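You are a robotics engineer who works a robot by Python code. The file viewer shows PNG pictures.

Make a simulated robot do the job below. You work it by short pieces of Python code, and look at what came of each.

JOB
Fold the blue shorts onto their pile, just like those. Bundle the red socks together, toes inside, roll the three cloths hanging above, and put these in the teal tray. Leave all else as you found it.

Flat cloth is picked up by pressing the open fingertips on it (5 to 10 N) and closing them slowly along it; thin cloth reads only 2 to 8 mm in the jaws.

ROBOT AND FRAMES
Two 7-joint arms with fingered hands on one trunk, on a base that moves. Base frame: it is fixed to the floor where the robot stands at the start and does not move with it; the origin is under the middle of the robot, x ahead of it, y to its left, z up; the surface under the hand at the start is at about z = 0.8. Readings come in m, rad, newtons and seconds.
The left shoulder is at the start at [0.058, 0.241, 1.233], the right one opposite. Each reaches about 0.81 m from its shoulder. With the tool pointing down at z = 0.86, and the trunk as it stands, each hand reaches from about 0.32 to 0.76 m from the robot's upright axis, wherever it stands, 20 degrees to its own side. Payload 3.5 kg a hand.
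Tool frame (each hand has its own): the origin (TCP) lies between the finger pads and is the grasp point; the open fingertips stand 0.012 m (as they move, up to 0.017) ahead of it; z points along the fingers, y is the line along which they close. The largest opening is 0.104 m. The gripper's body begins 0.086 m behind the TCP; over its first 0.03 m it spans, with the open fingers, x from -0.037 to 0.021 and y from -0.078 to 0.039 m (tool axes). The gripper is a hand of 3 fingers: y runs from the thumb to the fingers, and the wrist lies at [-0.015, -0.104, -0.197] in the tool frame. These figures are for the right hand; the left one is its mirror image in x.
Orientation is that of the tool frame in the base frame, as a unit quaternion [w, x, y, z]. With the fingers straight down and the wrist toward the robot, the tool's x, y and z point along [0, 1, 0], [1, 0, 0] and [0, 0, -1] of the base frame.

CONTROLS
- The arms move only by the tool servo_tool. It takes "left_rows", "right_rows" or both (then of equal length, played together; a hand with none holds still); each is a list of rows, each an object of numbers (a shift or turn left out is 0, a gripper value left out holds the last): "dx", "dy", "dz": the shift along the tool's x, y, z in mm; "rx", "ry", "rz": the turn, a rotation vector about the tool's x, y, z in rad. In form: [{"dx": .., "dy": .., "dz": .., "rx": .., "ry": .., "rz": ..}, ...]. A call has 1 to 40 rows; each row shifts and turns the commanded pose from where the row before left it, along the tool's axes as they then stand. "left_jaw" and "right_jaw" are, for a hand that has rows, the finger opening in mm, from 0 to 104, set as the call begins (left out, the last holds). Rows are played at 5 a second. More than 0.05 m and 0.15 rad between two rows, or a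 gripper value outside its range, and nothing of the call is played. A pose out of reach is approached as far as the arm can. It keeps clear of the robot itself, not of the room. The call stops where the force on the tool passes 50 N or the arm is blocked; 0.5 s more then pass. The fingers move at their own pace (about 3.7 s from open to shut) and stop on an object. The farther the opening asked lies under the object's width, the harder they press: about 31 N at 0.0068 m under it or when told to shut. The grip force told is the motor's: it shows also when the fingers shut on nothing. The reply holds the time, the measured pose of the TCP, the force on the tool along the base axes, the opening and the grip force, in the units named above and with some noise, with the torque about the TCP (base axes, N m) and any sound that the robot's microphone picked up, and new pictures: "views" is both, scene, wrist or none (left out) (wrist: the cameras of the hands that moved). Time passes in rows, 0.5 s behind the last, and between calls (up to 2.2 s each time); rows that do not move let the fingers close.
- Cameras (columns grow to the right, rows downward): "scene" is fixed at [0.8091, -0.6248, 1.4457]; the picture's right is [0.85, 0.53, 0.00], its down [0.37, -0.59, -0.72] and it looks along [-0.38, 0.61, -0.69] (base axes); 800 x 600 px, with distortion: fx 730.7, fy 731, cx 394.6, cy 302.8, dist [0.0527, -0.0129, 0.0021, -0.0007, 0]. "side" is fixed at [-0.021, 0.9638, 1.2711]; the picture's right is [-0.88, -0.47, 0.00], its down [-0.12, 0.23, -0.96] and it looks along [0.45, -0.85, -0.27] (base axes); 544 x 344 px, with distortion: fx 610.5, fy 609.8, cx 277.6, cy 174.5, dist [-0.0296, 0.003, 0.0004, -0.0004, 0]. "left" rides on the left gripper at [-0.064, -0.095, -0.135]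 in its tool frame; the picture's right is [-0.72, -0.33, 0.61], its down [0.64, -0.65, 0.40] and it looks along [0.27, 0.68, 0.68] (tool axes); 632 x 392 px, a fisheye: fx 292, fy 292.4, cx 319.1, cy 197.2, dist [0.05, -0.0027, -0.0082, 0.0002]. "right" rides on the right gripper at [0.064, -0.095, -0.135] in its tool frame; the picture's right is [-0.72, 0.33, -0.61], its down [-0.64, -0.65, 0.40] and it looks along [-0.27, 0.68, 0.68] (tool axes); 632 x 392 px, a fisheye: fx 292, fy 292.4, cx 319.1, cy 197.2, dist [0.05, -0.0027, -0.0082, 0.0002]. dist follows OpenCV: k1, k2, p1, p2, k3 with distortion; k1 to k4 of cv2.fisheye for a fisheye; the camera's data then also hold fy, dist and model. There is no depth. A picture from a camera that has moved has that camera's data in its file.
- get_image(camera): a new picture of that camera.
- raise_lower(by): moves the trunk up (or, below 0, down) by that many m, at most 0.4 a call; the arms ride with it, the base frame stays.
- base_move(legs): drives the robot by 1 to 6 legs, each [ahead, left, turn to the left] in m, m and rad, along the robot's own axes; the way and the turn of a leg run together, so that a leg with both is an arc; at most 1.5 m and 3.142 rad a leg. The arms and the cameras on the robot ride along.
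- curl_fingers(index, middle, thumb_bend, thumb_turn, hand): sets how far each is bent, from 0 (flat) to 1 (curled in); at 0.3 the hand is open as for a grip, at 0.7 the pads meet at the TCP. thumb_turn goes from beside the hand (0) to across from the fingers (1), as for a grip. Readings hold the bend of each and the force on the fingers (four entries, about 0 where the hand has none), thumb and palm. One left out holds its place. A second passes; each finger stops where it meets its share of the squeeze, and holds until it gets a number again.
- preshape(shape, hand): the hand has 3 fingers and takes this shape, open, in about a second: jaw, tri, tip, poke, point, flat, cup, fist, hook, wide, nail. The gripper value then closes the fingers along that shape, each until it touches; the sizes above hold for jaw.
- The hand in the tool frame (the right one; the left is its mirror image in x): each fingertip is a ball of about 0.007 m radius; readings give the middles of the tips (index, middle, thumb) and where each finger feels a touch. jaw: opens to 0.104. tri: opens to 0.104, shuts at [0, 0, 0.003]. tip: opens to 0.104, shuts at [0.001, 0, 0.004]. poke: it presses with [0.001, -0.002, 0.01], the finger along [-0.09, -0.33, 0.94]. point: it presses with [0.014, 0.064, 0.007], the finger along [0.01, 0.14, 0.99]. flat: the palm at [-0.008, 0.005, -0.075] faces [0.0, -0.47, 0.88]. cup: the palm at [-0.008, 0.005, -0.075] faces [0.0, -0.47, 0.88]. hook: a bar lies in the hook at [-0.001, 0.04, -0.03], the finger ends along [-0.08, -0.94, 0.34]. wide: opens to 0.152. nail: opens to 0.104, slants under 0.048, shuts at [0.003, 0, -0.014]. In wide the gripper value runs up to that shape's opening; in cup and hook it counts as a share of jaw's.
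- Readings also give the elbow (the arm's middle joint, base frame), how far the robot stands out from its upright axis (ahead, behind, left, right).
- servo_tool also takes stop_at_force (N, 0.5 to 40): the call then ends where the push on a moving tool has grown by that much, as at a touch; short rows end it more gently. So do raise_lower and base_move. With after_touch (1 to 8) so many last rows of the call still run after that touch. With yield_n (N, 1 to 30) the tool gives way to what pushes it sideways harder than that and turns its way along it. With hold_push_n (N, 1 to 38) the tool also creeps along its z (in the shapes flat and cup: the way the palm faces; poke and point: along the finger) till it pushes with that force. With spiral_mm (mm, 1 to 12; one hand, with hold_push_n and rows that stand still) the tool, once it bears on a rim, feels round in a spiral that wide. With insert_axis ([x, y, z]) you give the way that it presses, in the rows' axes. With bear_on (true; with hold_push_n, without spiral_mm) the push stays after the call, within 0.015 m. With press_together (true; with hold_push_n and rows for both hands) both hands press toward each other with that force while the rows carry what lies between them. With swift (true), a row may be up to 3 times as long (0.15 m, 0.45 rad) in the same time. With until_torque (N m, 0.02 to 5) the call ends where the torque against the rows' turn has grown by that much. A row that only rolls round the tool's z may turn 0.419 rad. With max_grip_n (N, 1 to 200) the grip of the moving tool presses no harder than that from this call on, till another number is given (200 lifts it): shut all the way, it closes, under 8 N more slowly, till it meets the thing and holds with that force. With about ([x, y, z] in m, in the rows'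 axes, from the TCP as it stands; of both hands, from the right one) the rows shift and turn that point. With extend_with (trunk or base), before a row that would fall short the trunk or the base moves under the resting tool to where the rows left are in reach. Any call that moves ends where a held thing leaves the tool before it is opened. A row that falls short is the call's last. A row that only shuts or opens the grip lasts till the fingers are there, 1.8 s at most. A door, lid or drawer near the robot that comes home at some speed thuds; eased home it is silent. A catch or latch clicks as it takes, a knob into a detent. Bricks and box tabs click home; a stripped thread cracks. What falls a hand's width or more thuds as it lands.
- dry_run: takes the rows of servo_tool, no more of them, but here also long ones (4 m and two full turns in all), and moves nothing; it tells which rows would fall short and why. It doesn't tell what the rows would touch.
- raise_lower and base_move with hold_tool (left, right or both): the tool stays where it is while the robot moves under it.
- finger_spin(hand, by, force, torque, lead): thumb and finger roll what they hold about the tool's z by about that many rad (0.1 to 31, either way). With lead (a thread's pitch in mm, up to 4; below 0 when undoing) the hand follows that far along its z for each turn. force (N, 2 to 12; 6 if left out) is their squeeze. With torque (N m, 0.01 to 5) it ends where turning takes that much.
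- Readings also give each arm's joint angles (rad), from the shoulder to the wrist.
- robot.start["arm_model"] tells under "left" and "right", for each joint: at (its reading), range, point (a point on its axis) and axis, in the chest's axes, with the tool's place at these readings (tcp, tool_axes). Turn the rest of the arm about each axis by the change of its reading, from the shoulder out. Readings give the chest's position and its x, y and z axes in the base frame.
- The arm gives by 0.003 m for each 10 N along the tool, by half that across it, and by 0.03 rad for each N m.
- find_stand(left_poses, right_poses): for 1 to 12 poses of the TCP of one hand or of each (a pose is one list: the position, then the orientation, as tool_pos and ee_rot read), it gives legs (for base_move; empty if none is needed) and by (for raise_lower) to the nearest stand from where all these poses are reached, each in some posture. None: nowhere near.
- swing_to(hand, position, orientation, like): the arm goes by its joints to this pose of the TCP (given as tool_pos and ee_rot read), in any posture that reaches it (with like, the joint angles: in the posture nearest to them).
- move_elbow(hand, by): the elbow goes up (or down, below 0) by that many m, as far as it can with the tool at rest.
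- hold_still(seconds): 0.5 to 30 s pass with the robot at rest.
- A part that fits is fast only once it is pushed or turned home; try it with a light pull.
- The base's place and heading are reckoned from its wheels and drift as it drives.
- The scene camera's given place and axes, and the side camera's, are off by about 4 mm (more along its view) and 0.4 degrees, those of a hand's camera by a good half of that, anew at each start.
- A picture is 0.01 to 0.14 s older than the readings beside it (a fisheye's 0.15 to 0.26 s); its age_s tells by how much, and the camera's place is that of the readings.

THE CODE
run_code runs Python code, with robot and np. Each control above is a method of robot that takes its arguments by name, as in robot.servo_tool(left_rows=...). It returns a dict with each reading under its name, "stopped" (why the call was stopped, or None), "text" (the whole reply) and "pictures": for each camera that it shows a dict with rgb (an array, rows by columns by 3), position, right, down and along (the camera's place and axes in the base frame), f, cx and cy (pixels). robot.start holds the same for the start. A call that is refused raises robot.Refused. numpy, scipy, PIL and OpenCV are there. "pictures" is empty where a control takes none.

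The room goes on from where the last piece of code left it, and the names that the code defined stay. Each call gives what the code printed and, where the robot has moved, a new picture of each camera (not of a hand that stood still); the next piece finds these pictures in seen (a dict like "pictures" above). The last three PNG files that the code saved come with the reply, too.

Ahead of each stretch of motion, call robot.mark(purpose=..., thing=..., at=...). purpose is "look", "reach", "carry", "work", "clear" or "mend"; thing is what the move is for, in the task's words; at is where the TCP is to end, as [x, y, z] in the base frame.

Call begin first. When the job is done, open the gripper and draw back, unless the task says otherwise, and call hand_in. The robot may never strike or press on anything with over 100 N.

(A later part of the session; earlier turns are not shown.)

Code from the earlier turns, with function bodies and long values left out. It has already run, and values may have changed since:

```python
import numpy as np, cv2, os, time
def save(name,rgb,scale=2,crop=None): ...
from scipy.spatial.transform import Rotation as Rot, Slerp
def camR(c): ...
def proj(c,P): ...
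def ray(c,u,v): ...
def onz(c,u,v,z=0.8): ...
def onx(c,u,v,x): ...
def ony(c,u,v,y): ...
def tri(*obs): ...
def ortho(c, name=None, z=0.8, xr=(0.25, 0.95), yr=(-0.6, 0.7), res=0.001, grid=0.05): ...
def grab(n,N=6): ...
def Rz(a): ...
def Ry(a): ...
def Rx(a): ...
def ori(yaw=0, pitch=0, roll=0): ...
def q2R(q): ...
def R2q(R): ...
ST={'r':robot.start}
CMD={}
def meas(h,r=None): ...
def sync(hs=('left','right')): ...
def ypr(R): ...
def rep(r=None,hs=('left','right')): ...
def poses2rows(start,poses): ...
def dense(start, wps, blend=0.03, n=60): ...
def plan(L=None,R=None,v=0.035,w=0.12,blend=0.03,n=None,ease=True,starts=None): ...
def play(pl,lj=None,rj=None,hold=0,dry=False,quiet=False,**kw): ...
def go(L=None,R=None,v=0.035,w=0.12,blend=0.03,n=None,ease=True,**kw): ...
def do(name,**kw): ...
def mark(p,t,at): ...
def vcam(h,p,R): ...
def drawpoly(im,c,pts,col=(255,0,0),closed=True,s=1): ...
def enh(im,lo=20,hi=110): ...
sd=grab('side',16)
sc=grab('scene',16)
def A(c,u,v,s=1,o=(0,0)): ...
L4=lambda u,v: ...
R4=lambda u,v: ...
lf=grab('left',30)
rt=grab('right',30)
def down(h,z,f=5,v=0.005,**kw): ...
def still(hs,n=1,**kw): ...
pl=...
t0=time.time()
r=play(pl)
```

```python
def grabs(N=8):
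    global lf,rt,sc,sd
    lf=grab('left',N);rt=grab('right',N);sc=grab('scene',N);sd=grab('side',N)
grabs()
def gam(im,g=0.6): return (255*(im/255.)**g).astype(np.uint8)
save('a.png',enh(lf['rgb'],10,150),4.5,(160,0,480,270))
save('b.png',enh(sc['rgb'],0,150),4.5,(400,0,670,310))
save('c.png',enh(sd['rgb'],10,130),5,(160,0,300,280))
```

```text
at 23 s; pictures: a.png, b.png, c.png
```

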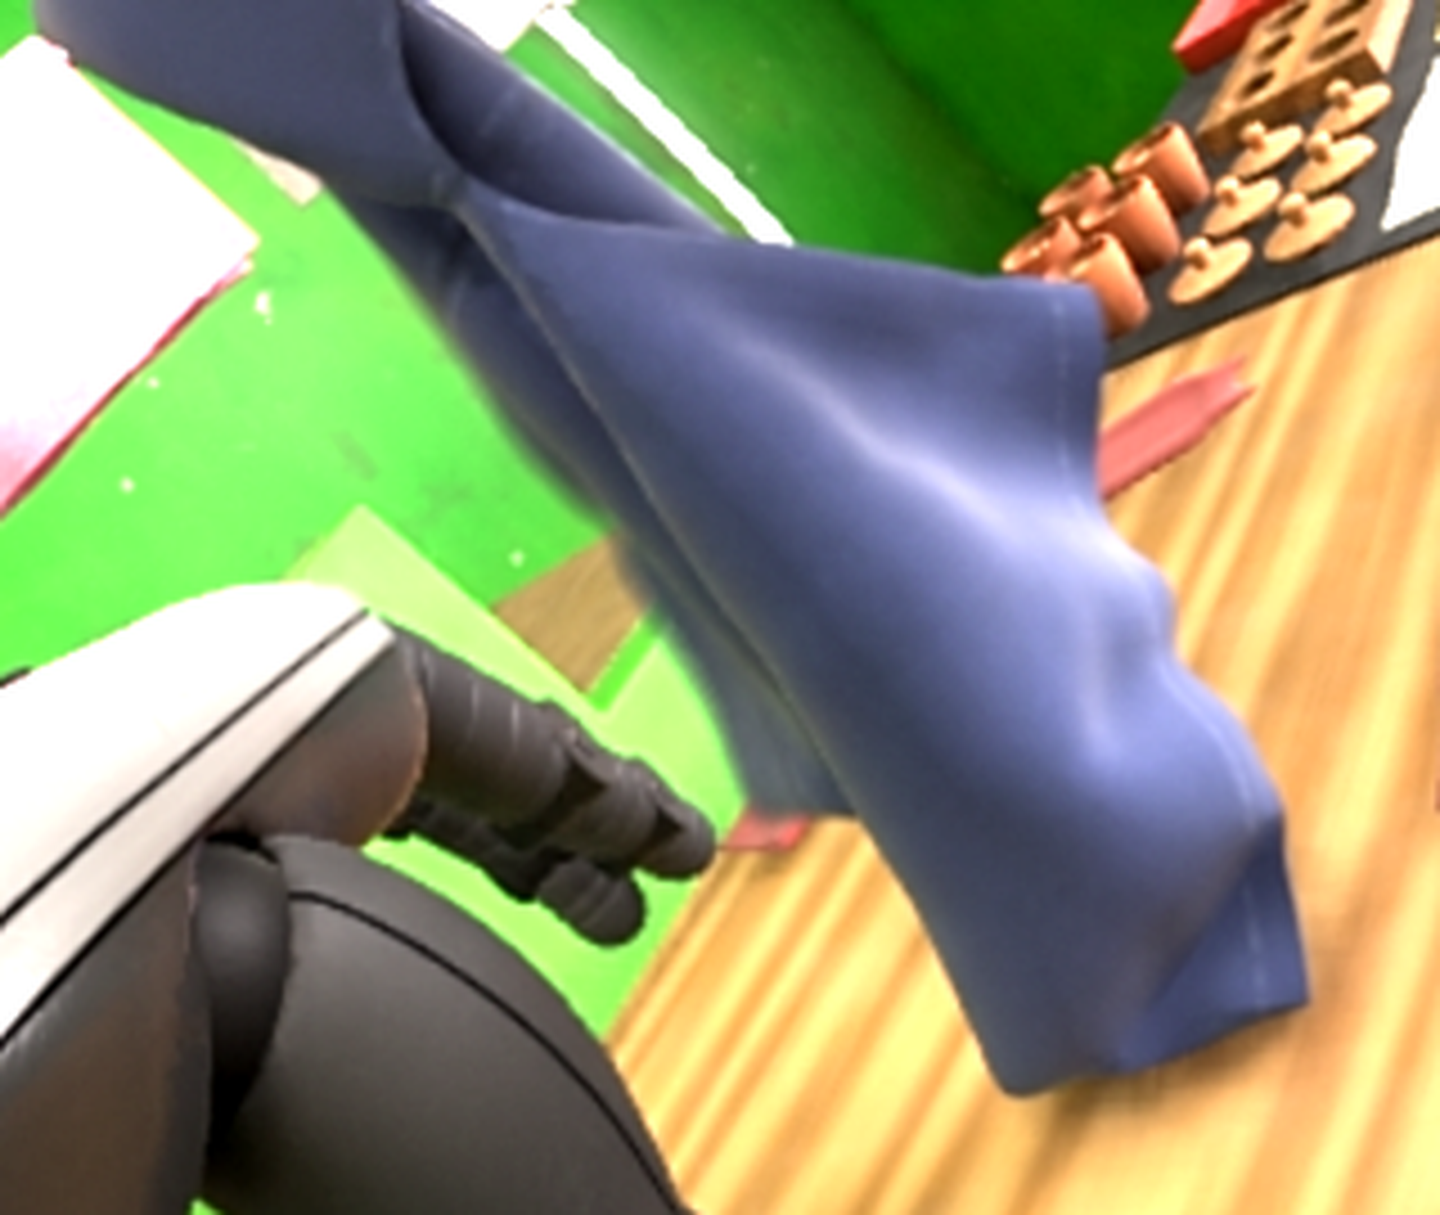

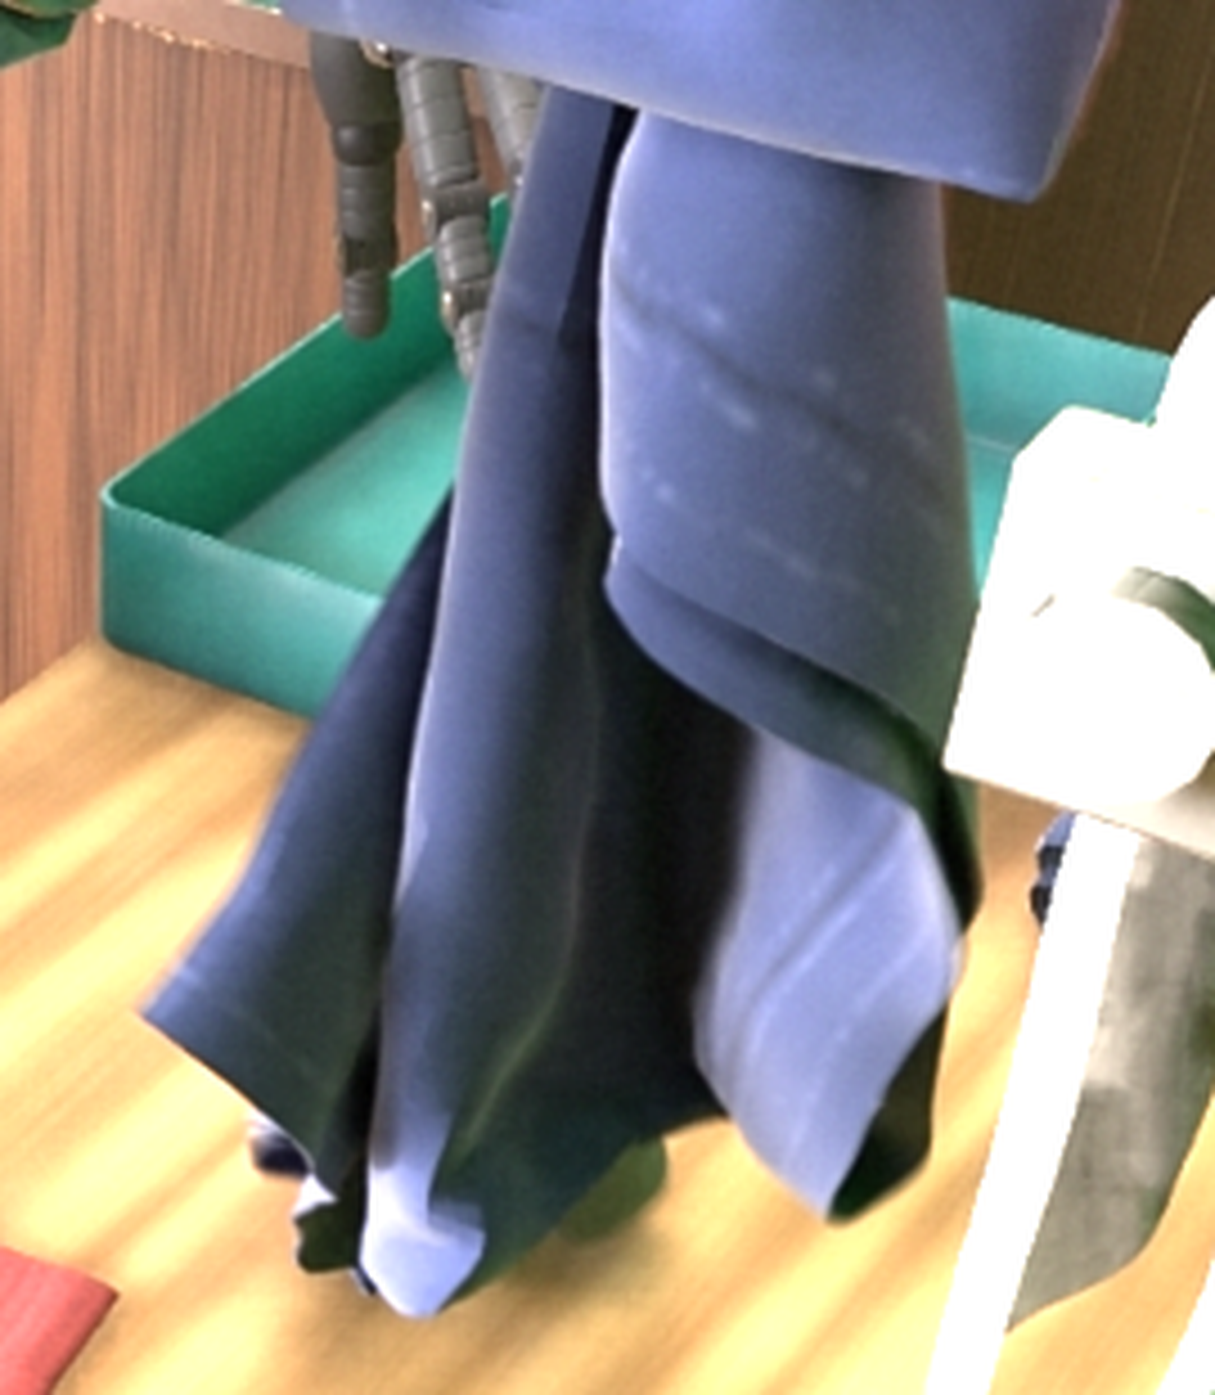

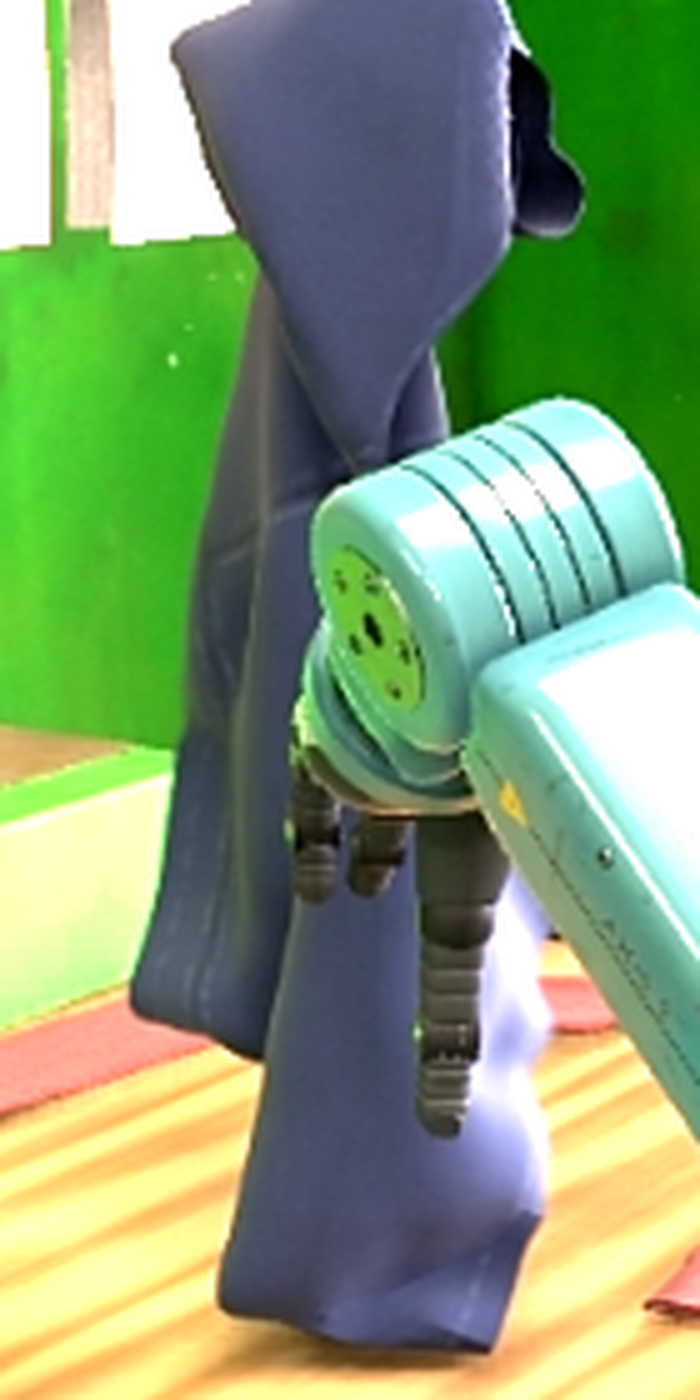

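```python
def pics():
    global lf,rt,sc,sd
    lf=grab('left',1);rt=grab('right',1);sc=grab('scene',1);sd=grab('side',1)
pics()
La=lambda u,v:A(lf,u,v,4.5,(160,0));Sc=lambda u,v:A(sc,u,v,4.5,(400,0));Sd=lambda u,v:A(sd,u,v,5,(160,0))
print('W2',tri(La(748,805),Sc(835,1220),Sd(133,1010)),tri(La(748,805),Sd(133,1010)),tri(La(748,805),Sc(925,1165),Sd(133,1010)))
print('legB inner',tri(La(1095,290),Sc(140,1012)))
print('legB outer',tri(La(1305,1000),Sd(492,1352)))
print('legB fold',tri(La(1010,1095),Sd(222,1310),Sc(650,1200)))
print('crotch',tri(La(460,200),Sd(365,470)))
save('a.png',enh(lf['rgb'],20,130),12,(270,100,370,200))
save('b.png',enh(sc['rgb'],0,130),8,(500,100,640,290))
save('c.png',enh(sd['rgb'],20,130),10,(170,90,250,230))
```

```text
W2 (array([0.6713, 0.0316, 0.9017]), [0.0141, 0.0169, 0.0046]) (array([0.6706, 0.0425, 0.9089]), [0.0059, 0.0059]) (array([0.6743, 0.0391, 0.9069]), [0.006, 0.0004, 0.0059])
legB inner (array([ 0.5164, -0.0874,  0.9731]), [0.0005, 0.0005])
legB outer (array([0.5004, 0.0614, 0.8026]), [0.003, 0.003])
legB fold (array([0.5918, 0.0997, 0.8145]), [0.0051, 0.0009, 0.0043])
crotch (array([0.5629, 0.0324, 1.1209]), [0.0003, 0.0003])
at 24 s; pictures: a.png, b.png, c.png
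```

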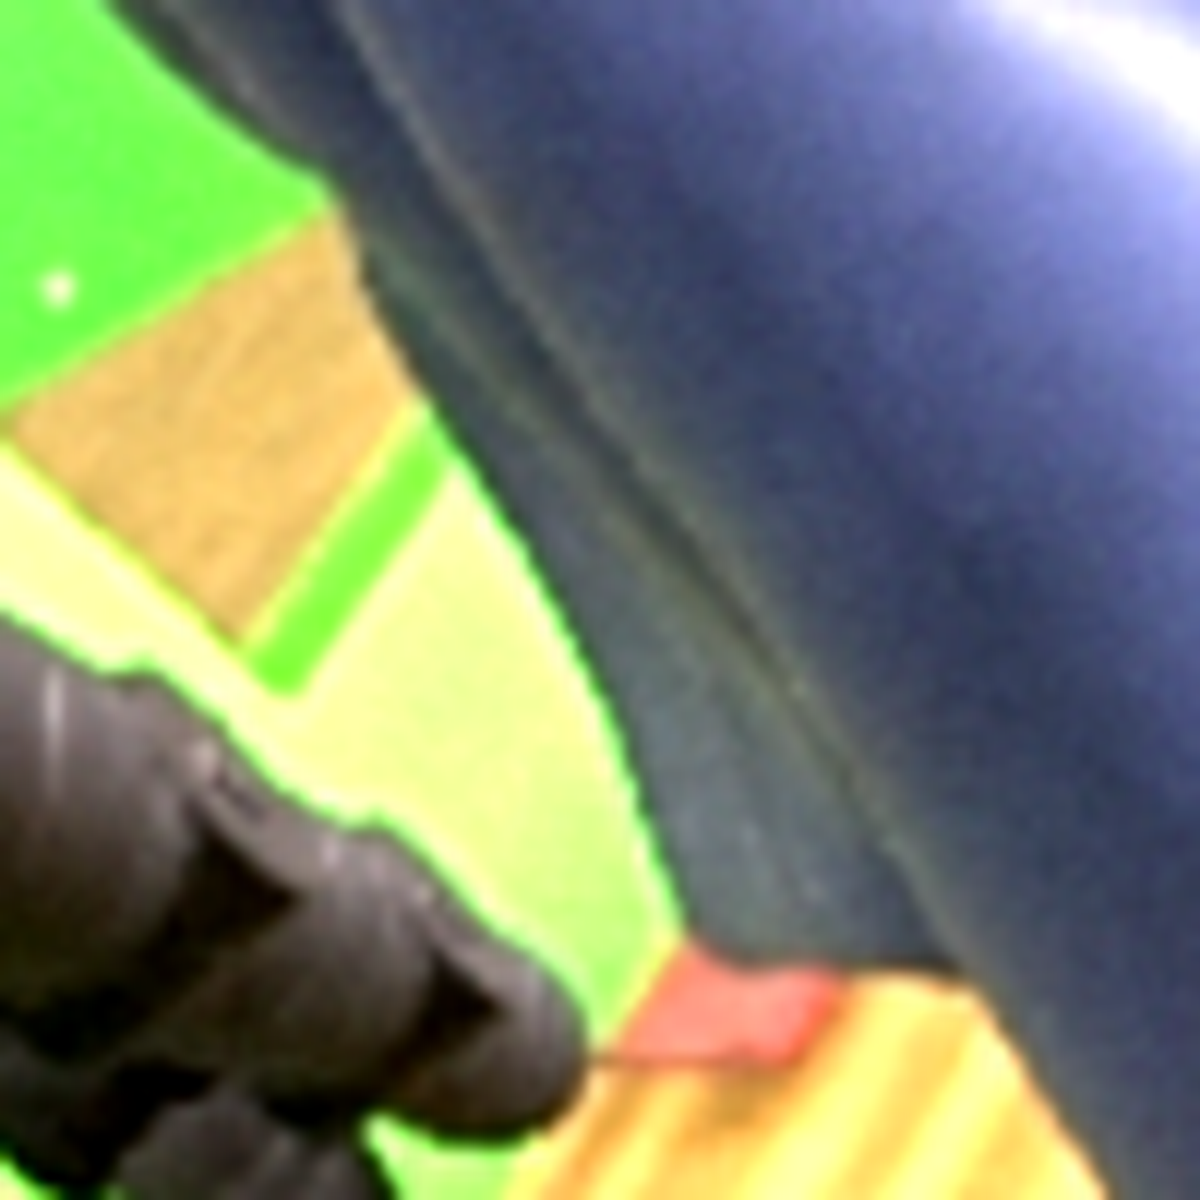

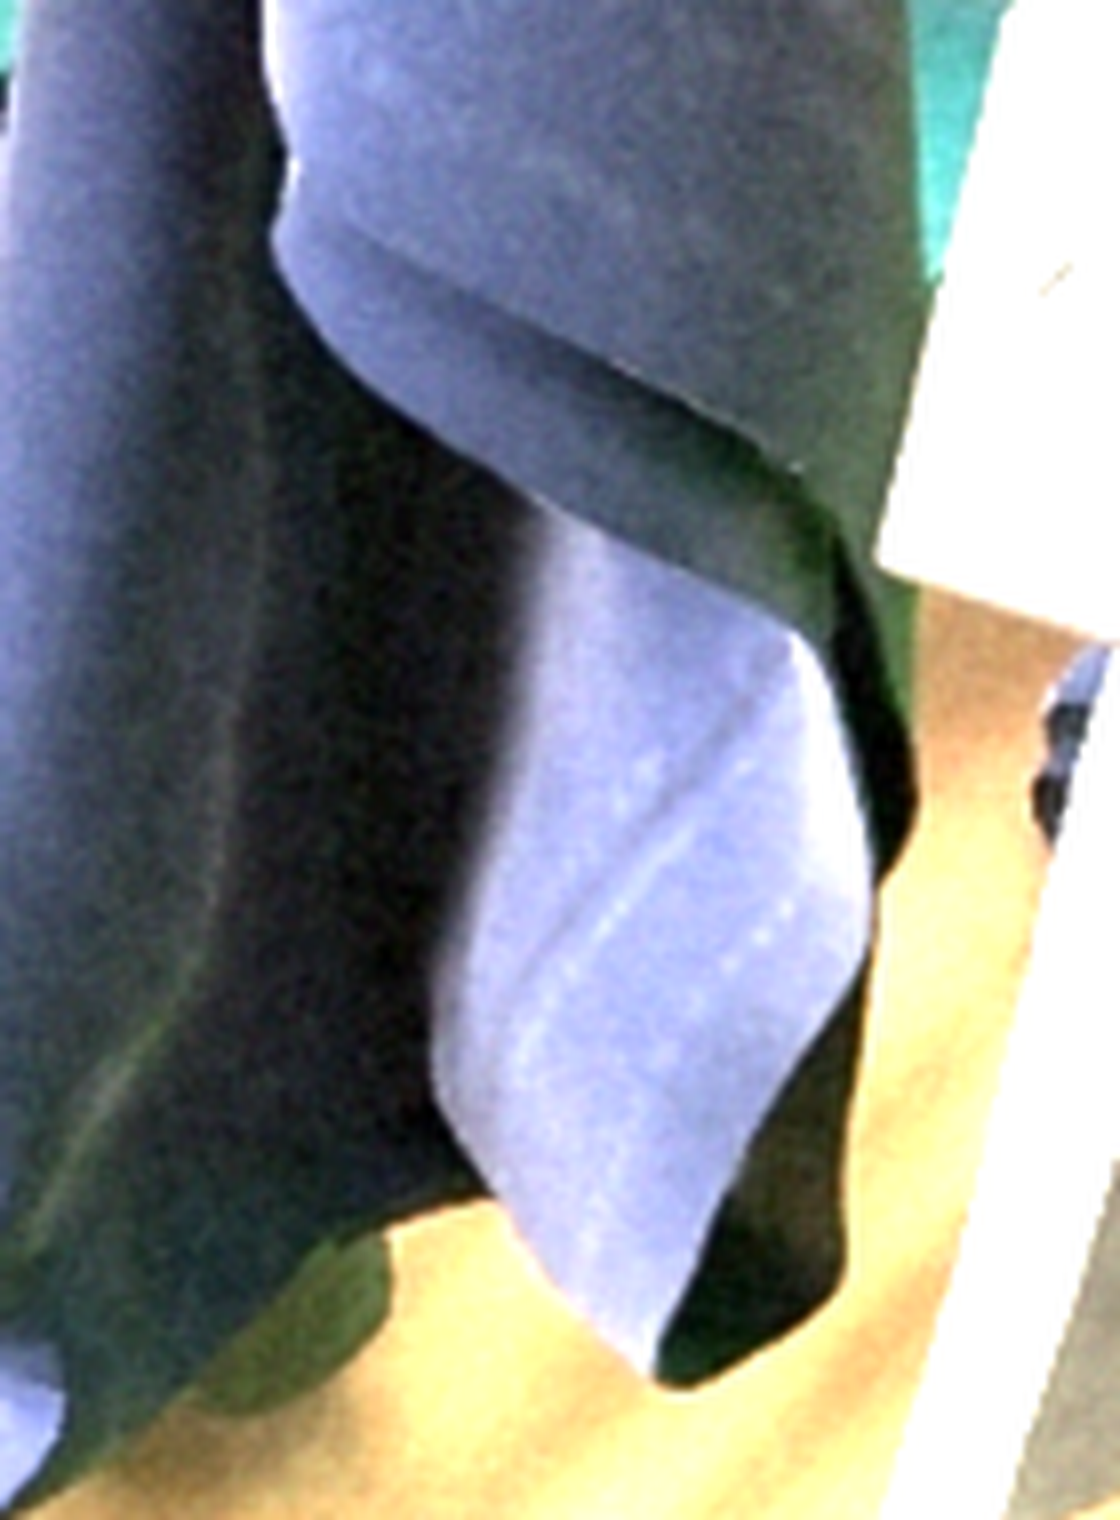

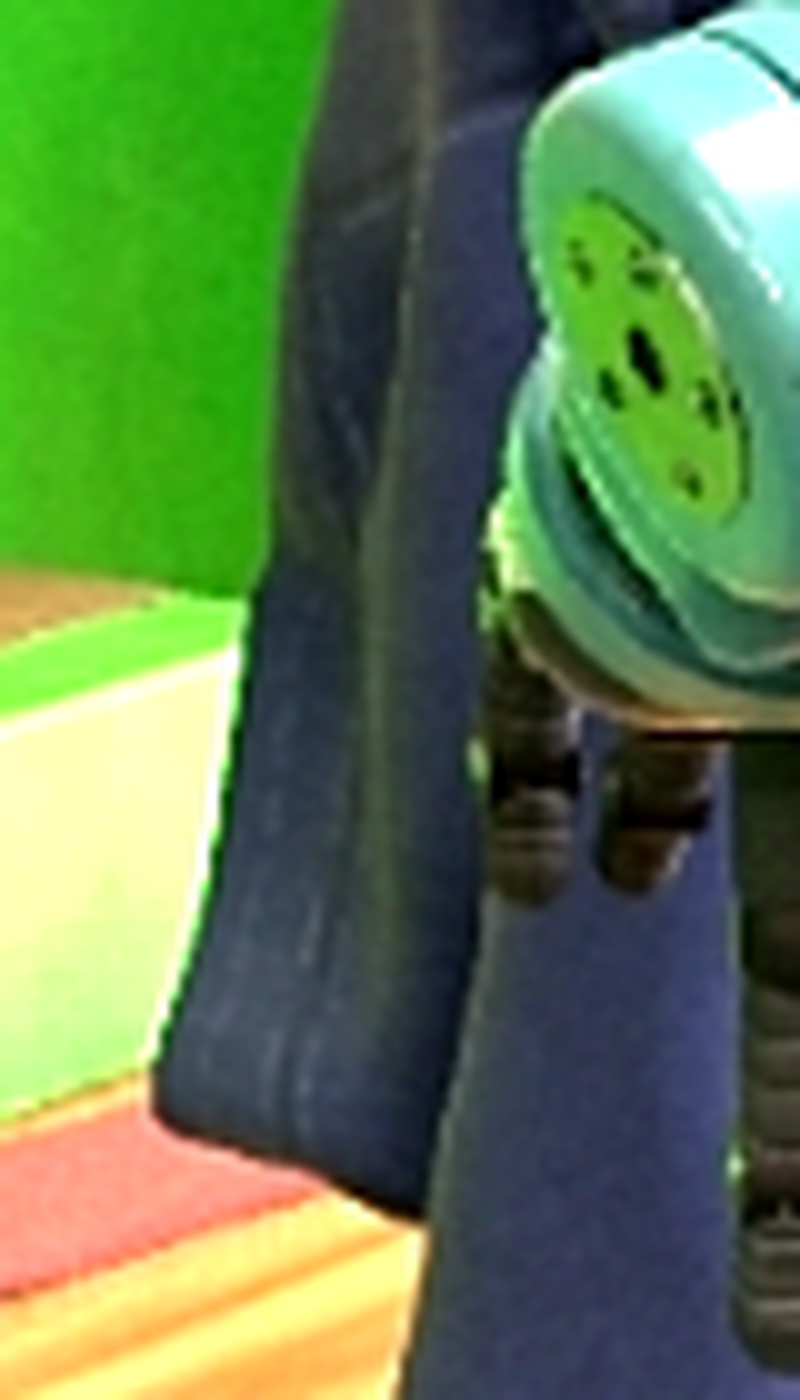

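```python
pl=plan(R=[((0.58,-0.03,1.35),ori(30,60)),((0.57,-0.05,1.38),ori(95,65))],L=[((0.48,0.24,1.0),ori(-25,10,-40)),((0.52,0.21,0.99),ori(0,0,-80))],v=0.03,w=0.09)
play(pl,dry=True)
AM=robot.start['arm_model']
def fk(h,q,r=None):
    r=r or ST['r'];m=AM[h];Rr=np.eye(3);t=np.zeros(3);pts=[]
    for i in range(7):
        a=np.array(m['axis'][i]);a/=np.linalg.norm(a);p=np.array(m['point'][i])
        pts.append(Rr@p+t)
        Ri=Rot.from_rotvec(a*(q[i]-m['at'][i])).as_matrix()
        t=Rr@(p-Ri@p)+t;Rr=Rr@Ri
    C=np.array(r['chest axes']).T;o=np.array(r['chest position'])
    return C@(Rr@np.array(m['tcp'])+t)+o,C@Rr@np.array(m['tool_axes']).T,np.array(pts)@C.T+o
for h in ('left','right'):
    p,R,pts=fk(h,ST['r'][h+'_joint angles']);print(p,meas(h)[0],ypr(R),ypr(meas(h)[1]),pts[3],ST['r'][h+'_elbow'])
```

```text
dry 23 every row is in reach
left fingertips at the last pose, as now bent (base frame): [[0.578, 0.206, 0.995], [0.579, 0.208, 0.978], [0.461, 0.207, 0.989]]
right fingertips at the last pose, as now bent (base frame): [[0.565, -0.044, 1.386], [0.583, -0.045, 1.378], [0.569, -0.053, 1.37]]
[0.4398 0.2191 0.9997] [0.4399 0.2194 1.    ] [-44.4  20.    0.4] [-44.4  19.8   0.5] [0.1184 0.3804 0.9713] [0.118, 0.381, 0.972]
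[ 0.5818 -0.0305  1.2989] [ 0.582  -0.0307  1.2991] [ 9.8 54.6  0.3] [ 9.7 54.7  0.2] [ 0.3415 -0.286   1.1367] [0.341, -0.286, 1.137]
at 24 s; pictures: scene, side
```

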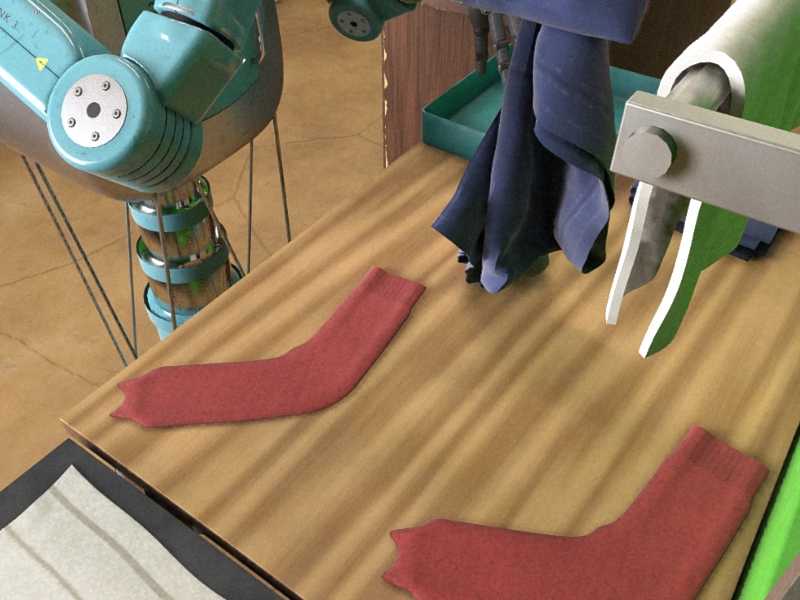

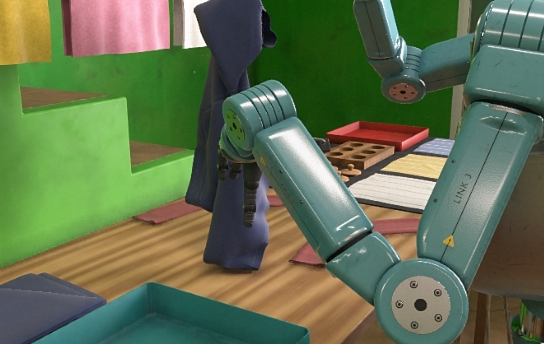

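```python
mark('reach','blue shorts, waistband corner',(0.53,0.08,0.98))
r=play(pl,hold=5)
pics()
save('a.png',enh(lf['rgb'],10,150),2.5)
save('c.png',enh(sd['rgb'],10,130),5,(160,0,340,280))
```

```text
t 29.7 stopped: None
  left [0.5198 0.21   0.9891] ypr [ -1.    1.6 -80. ] err [-0.2  0.  -0.9] F [0.1, 0.5, 2.0] gap 0.1036 grip 0.0 ff [0.0, 0.0, 0.0, 0.1, 0.0, 0.0] q [ 0.34  0.23  0.3   1.57  1.48 -1.27  0.24]
  right [ 0.5722 -0.0512  1.3783] ypr [94.9 65.   0.2] err [ 2.2 -1.2 -1.7] F [1.0, -1.4, -3.0] gap 0.0 grip 31.2 ff [0.0, 0.1, 0.0, 0.0, 0.0, 0.1] q [ 1.61  0.2  -0.41  0.7   2.24 -1.43 -1.02]
   ["left joints allow a turn about the tool's z of: [1.222, -2.443]", "right joints allow a turn about the tool's z of: [2.793, 0.0]"]
at 30 s; pictures: scene, right, left, side, a.png, c.png
```

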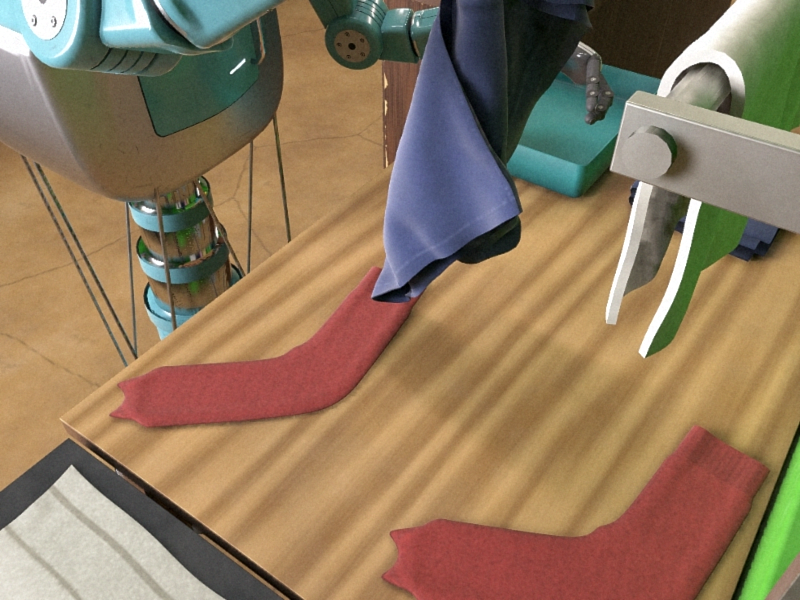

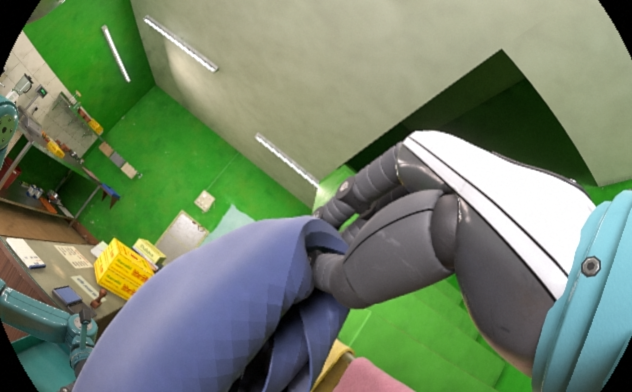

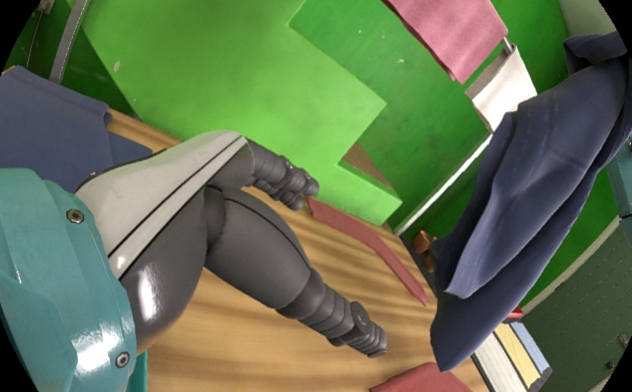

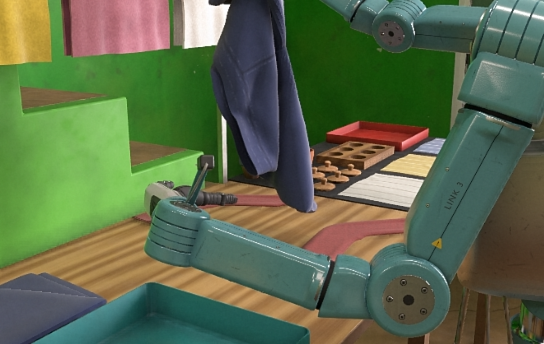

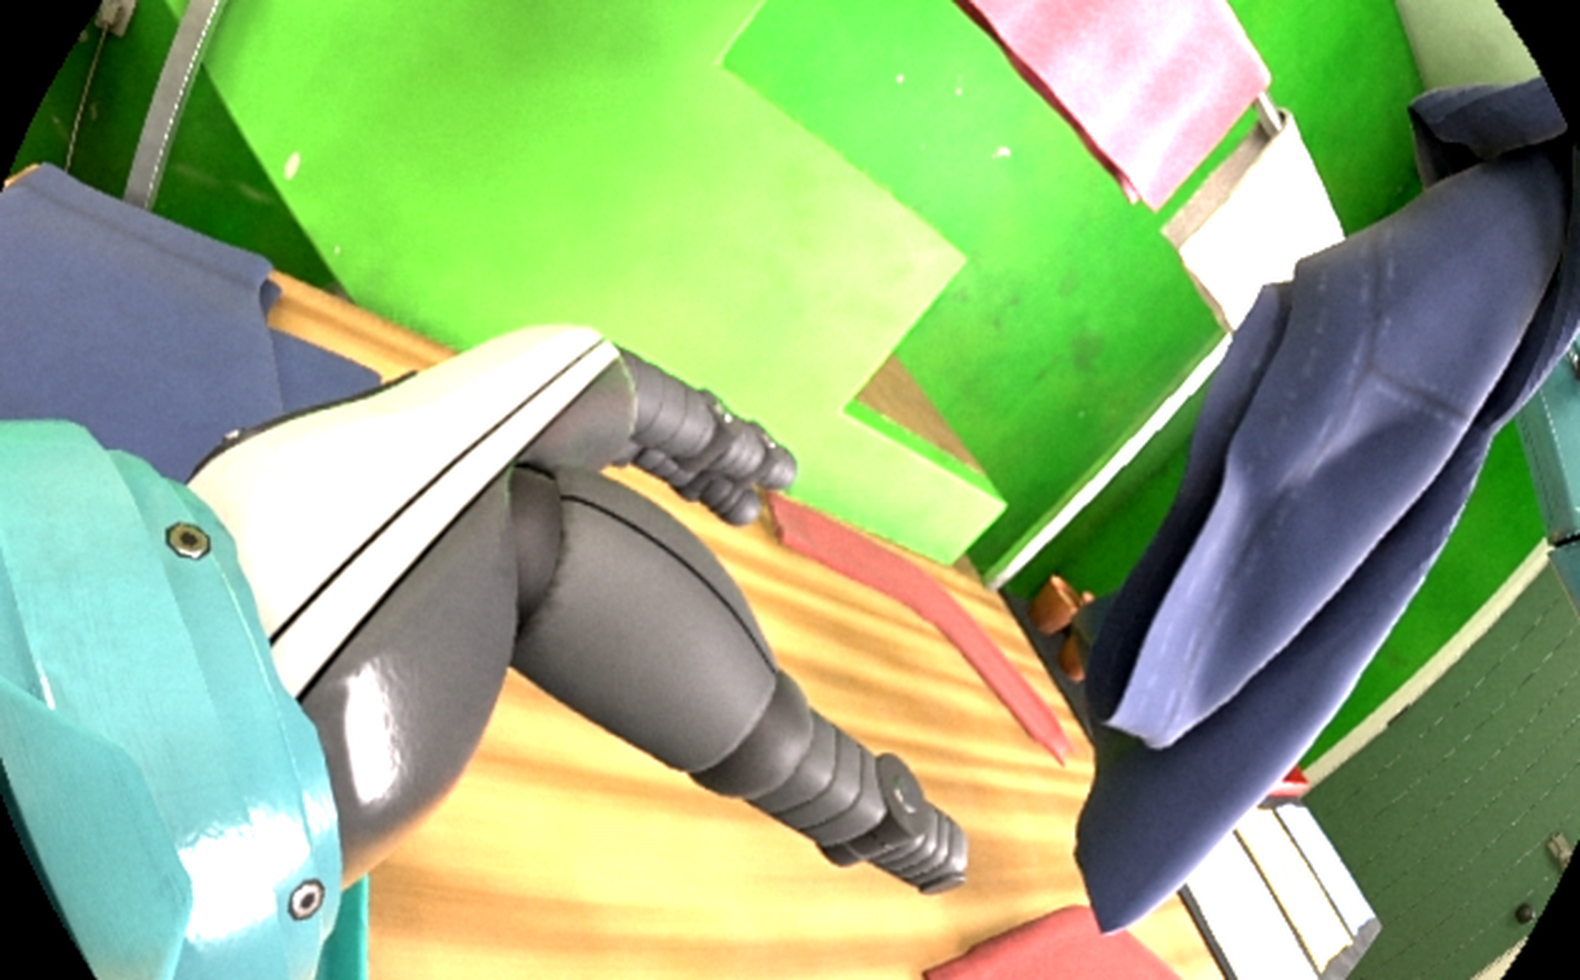

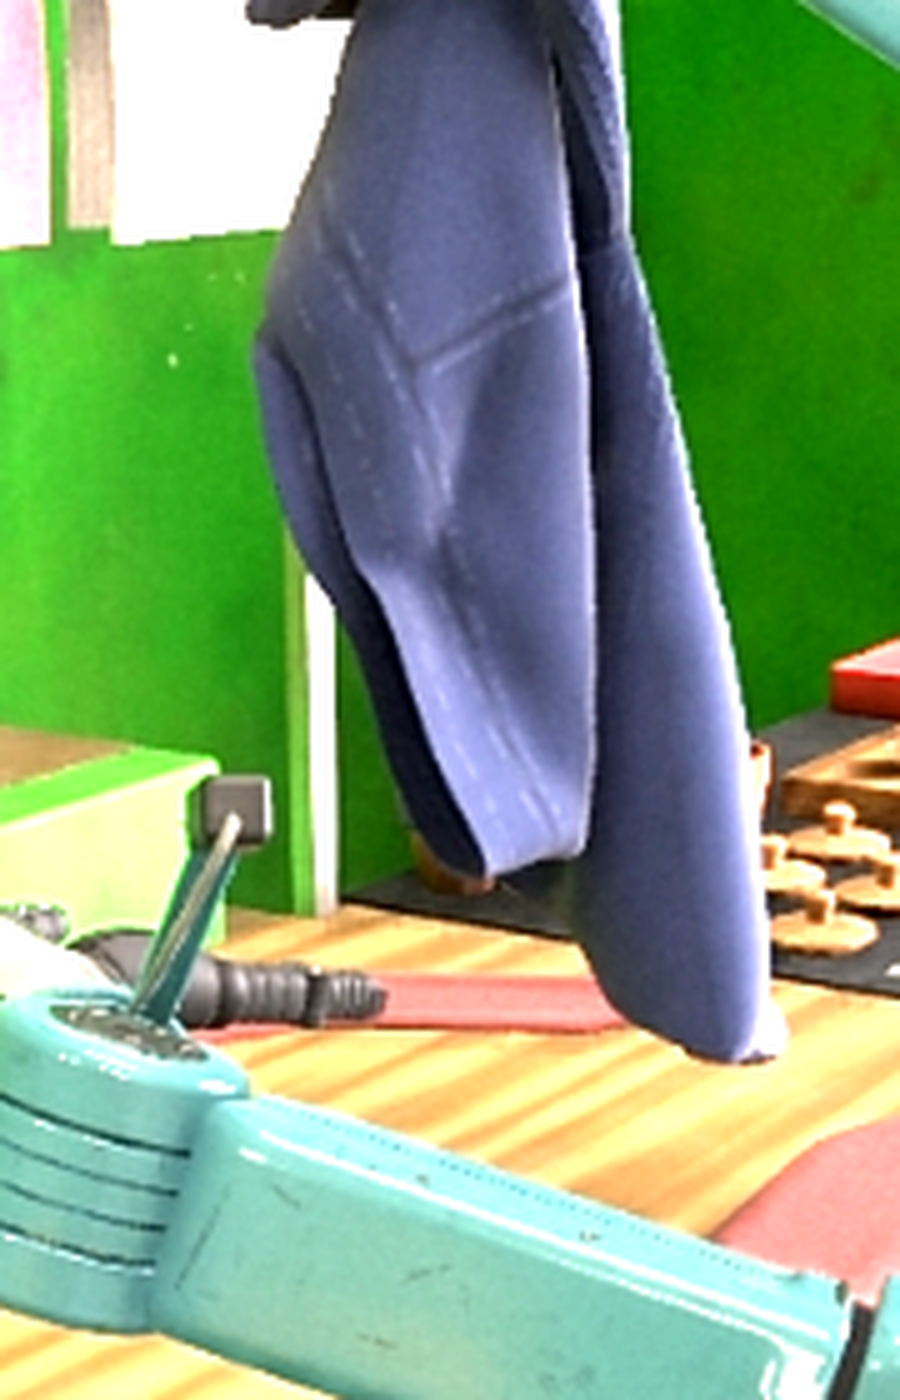

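```python
print(ST['r']['left_elbow'])
t0=time.time()
r=do('hold_still',seconds=3.0);print(time.time()-t0)
ims=[];ims2=[]
for i in range(5):
    g=robot.get_image(camera='side');c=g['pictures']['side'];print(g['text'],g['taken'])
    ims.append(enh(c['rgb'],10,130)[0:240,190:340])
    robot.hold_still(seconds=0.5) if i<0 else None
save('a.png',np.hstack(ims),2)
pics()
save('b.png',enh(lf['rgb'],10,150),4,(330,80,632,392))
save('c.png',enh(sd['rgb'],10,130),5,(160,0,340,280))
```

```text
[0.152, 0.319, 0.956]
146.60602974891663
taken 
taken 
taken 
taken 
taken
at 35 s; pictures: scene, side, a.png, b.png, c.png
```

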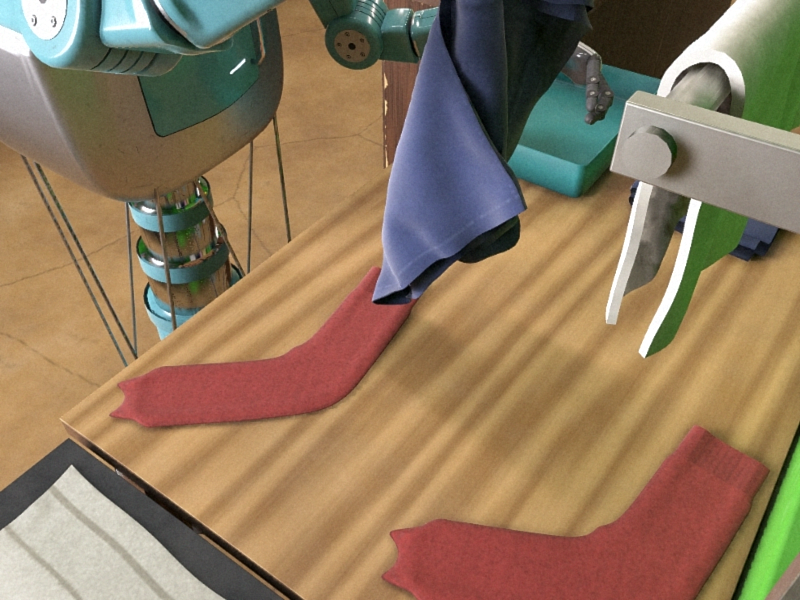

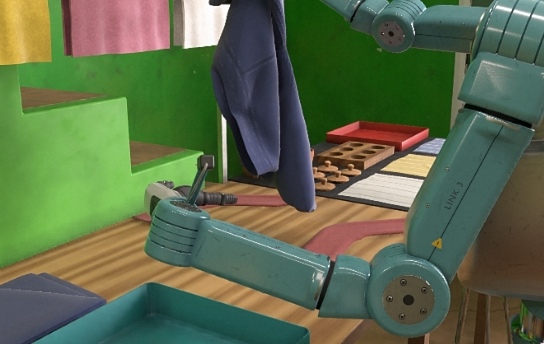

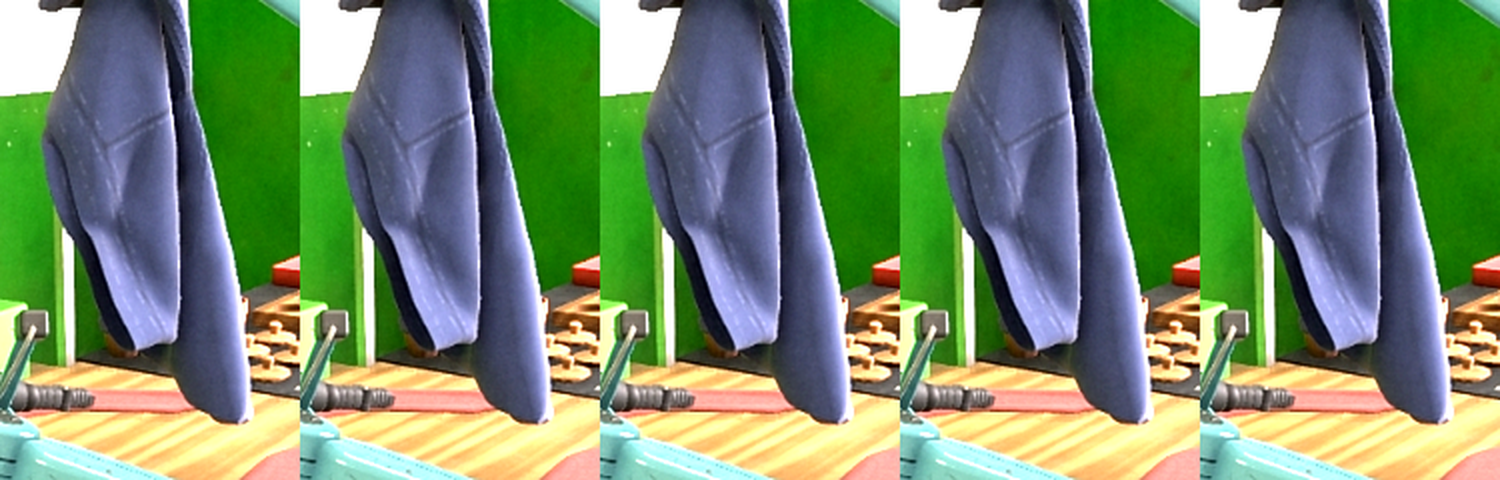

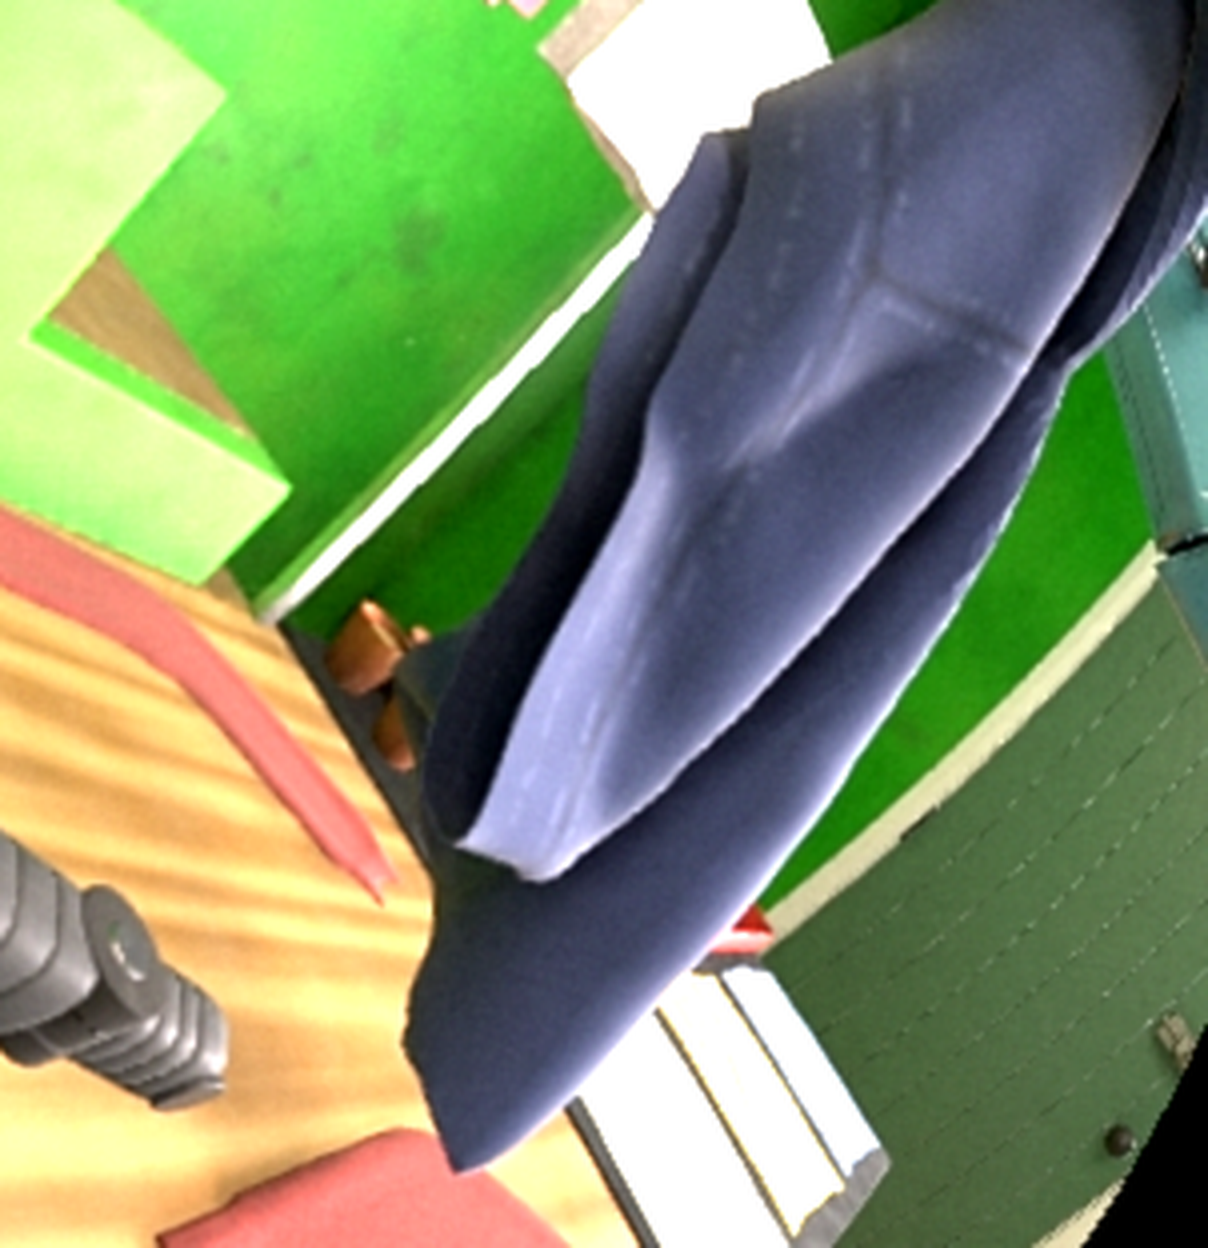

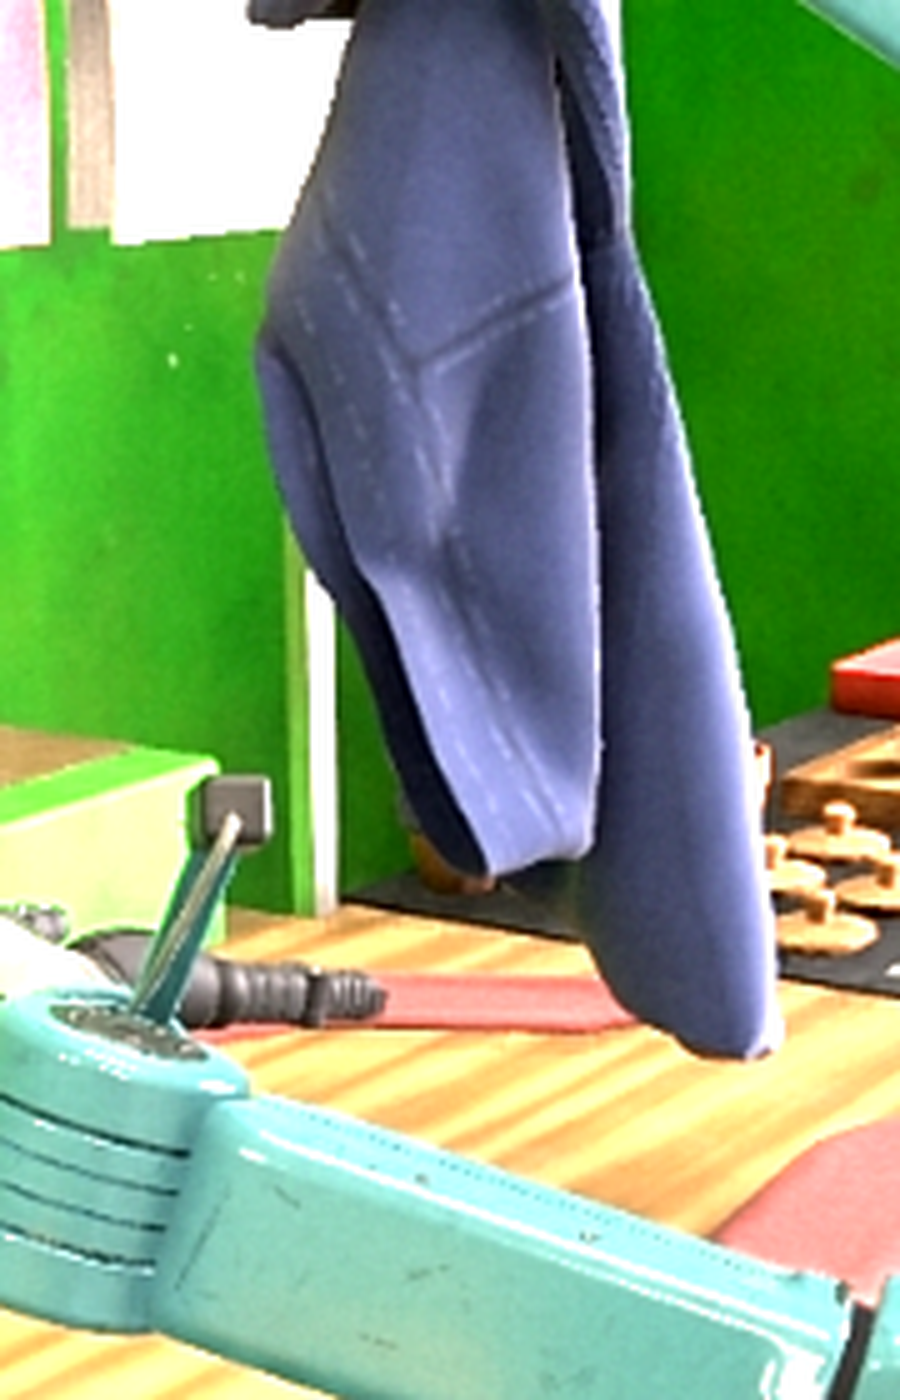

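```python
La=lambda u,v:A(lf,u,v,4,(330,80));Sd=lambda u,v:A(sd,u,v,5,(160,0))
print('W2',tri(La(458,843),Sd(486,874)))
print('band end',tri(La(545,880),Sd(572,858)))
print('kink',tri(La(648,420),Sd(357,567)))
print('T',tri(La(873,277),Sd(415,372)))
print('far lip',tri(La(425,790),Sd(440,850)))
print('top far lip',tri(La(705,135),Sd(255,345)))
print('leg low',tri(La(460,1172),Sd(750,1058)))
```

```text
W2 (array([0.5136, 0.0337, 0.9776]), [0.0011, 0.0011])
band end (array([ 0.4999, -0.0069,  0.978 ]), [0.0034, 0.0034])
kink (array([0.558 , 0.0477, 1.0882]), [0.0003, 0.0003])
T (array([0.5453, 0.0293, 1.1569]), [0.0017, 0.0017])
far lip (array([0.5265, 0.0457, 0.9849]), [0.0018, 0.0018])
top far lip (array([0.6147, 0.0262, 1.1625]), [0.0011, 0.0011])
leg low (array([ 0.445 , -0.0494,  0.8921]), [0.0006, 0.0006])
at 35 s; pictures: none, as the robot has not moved
```

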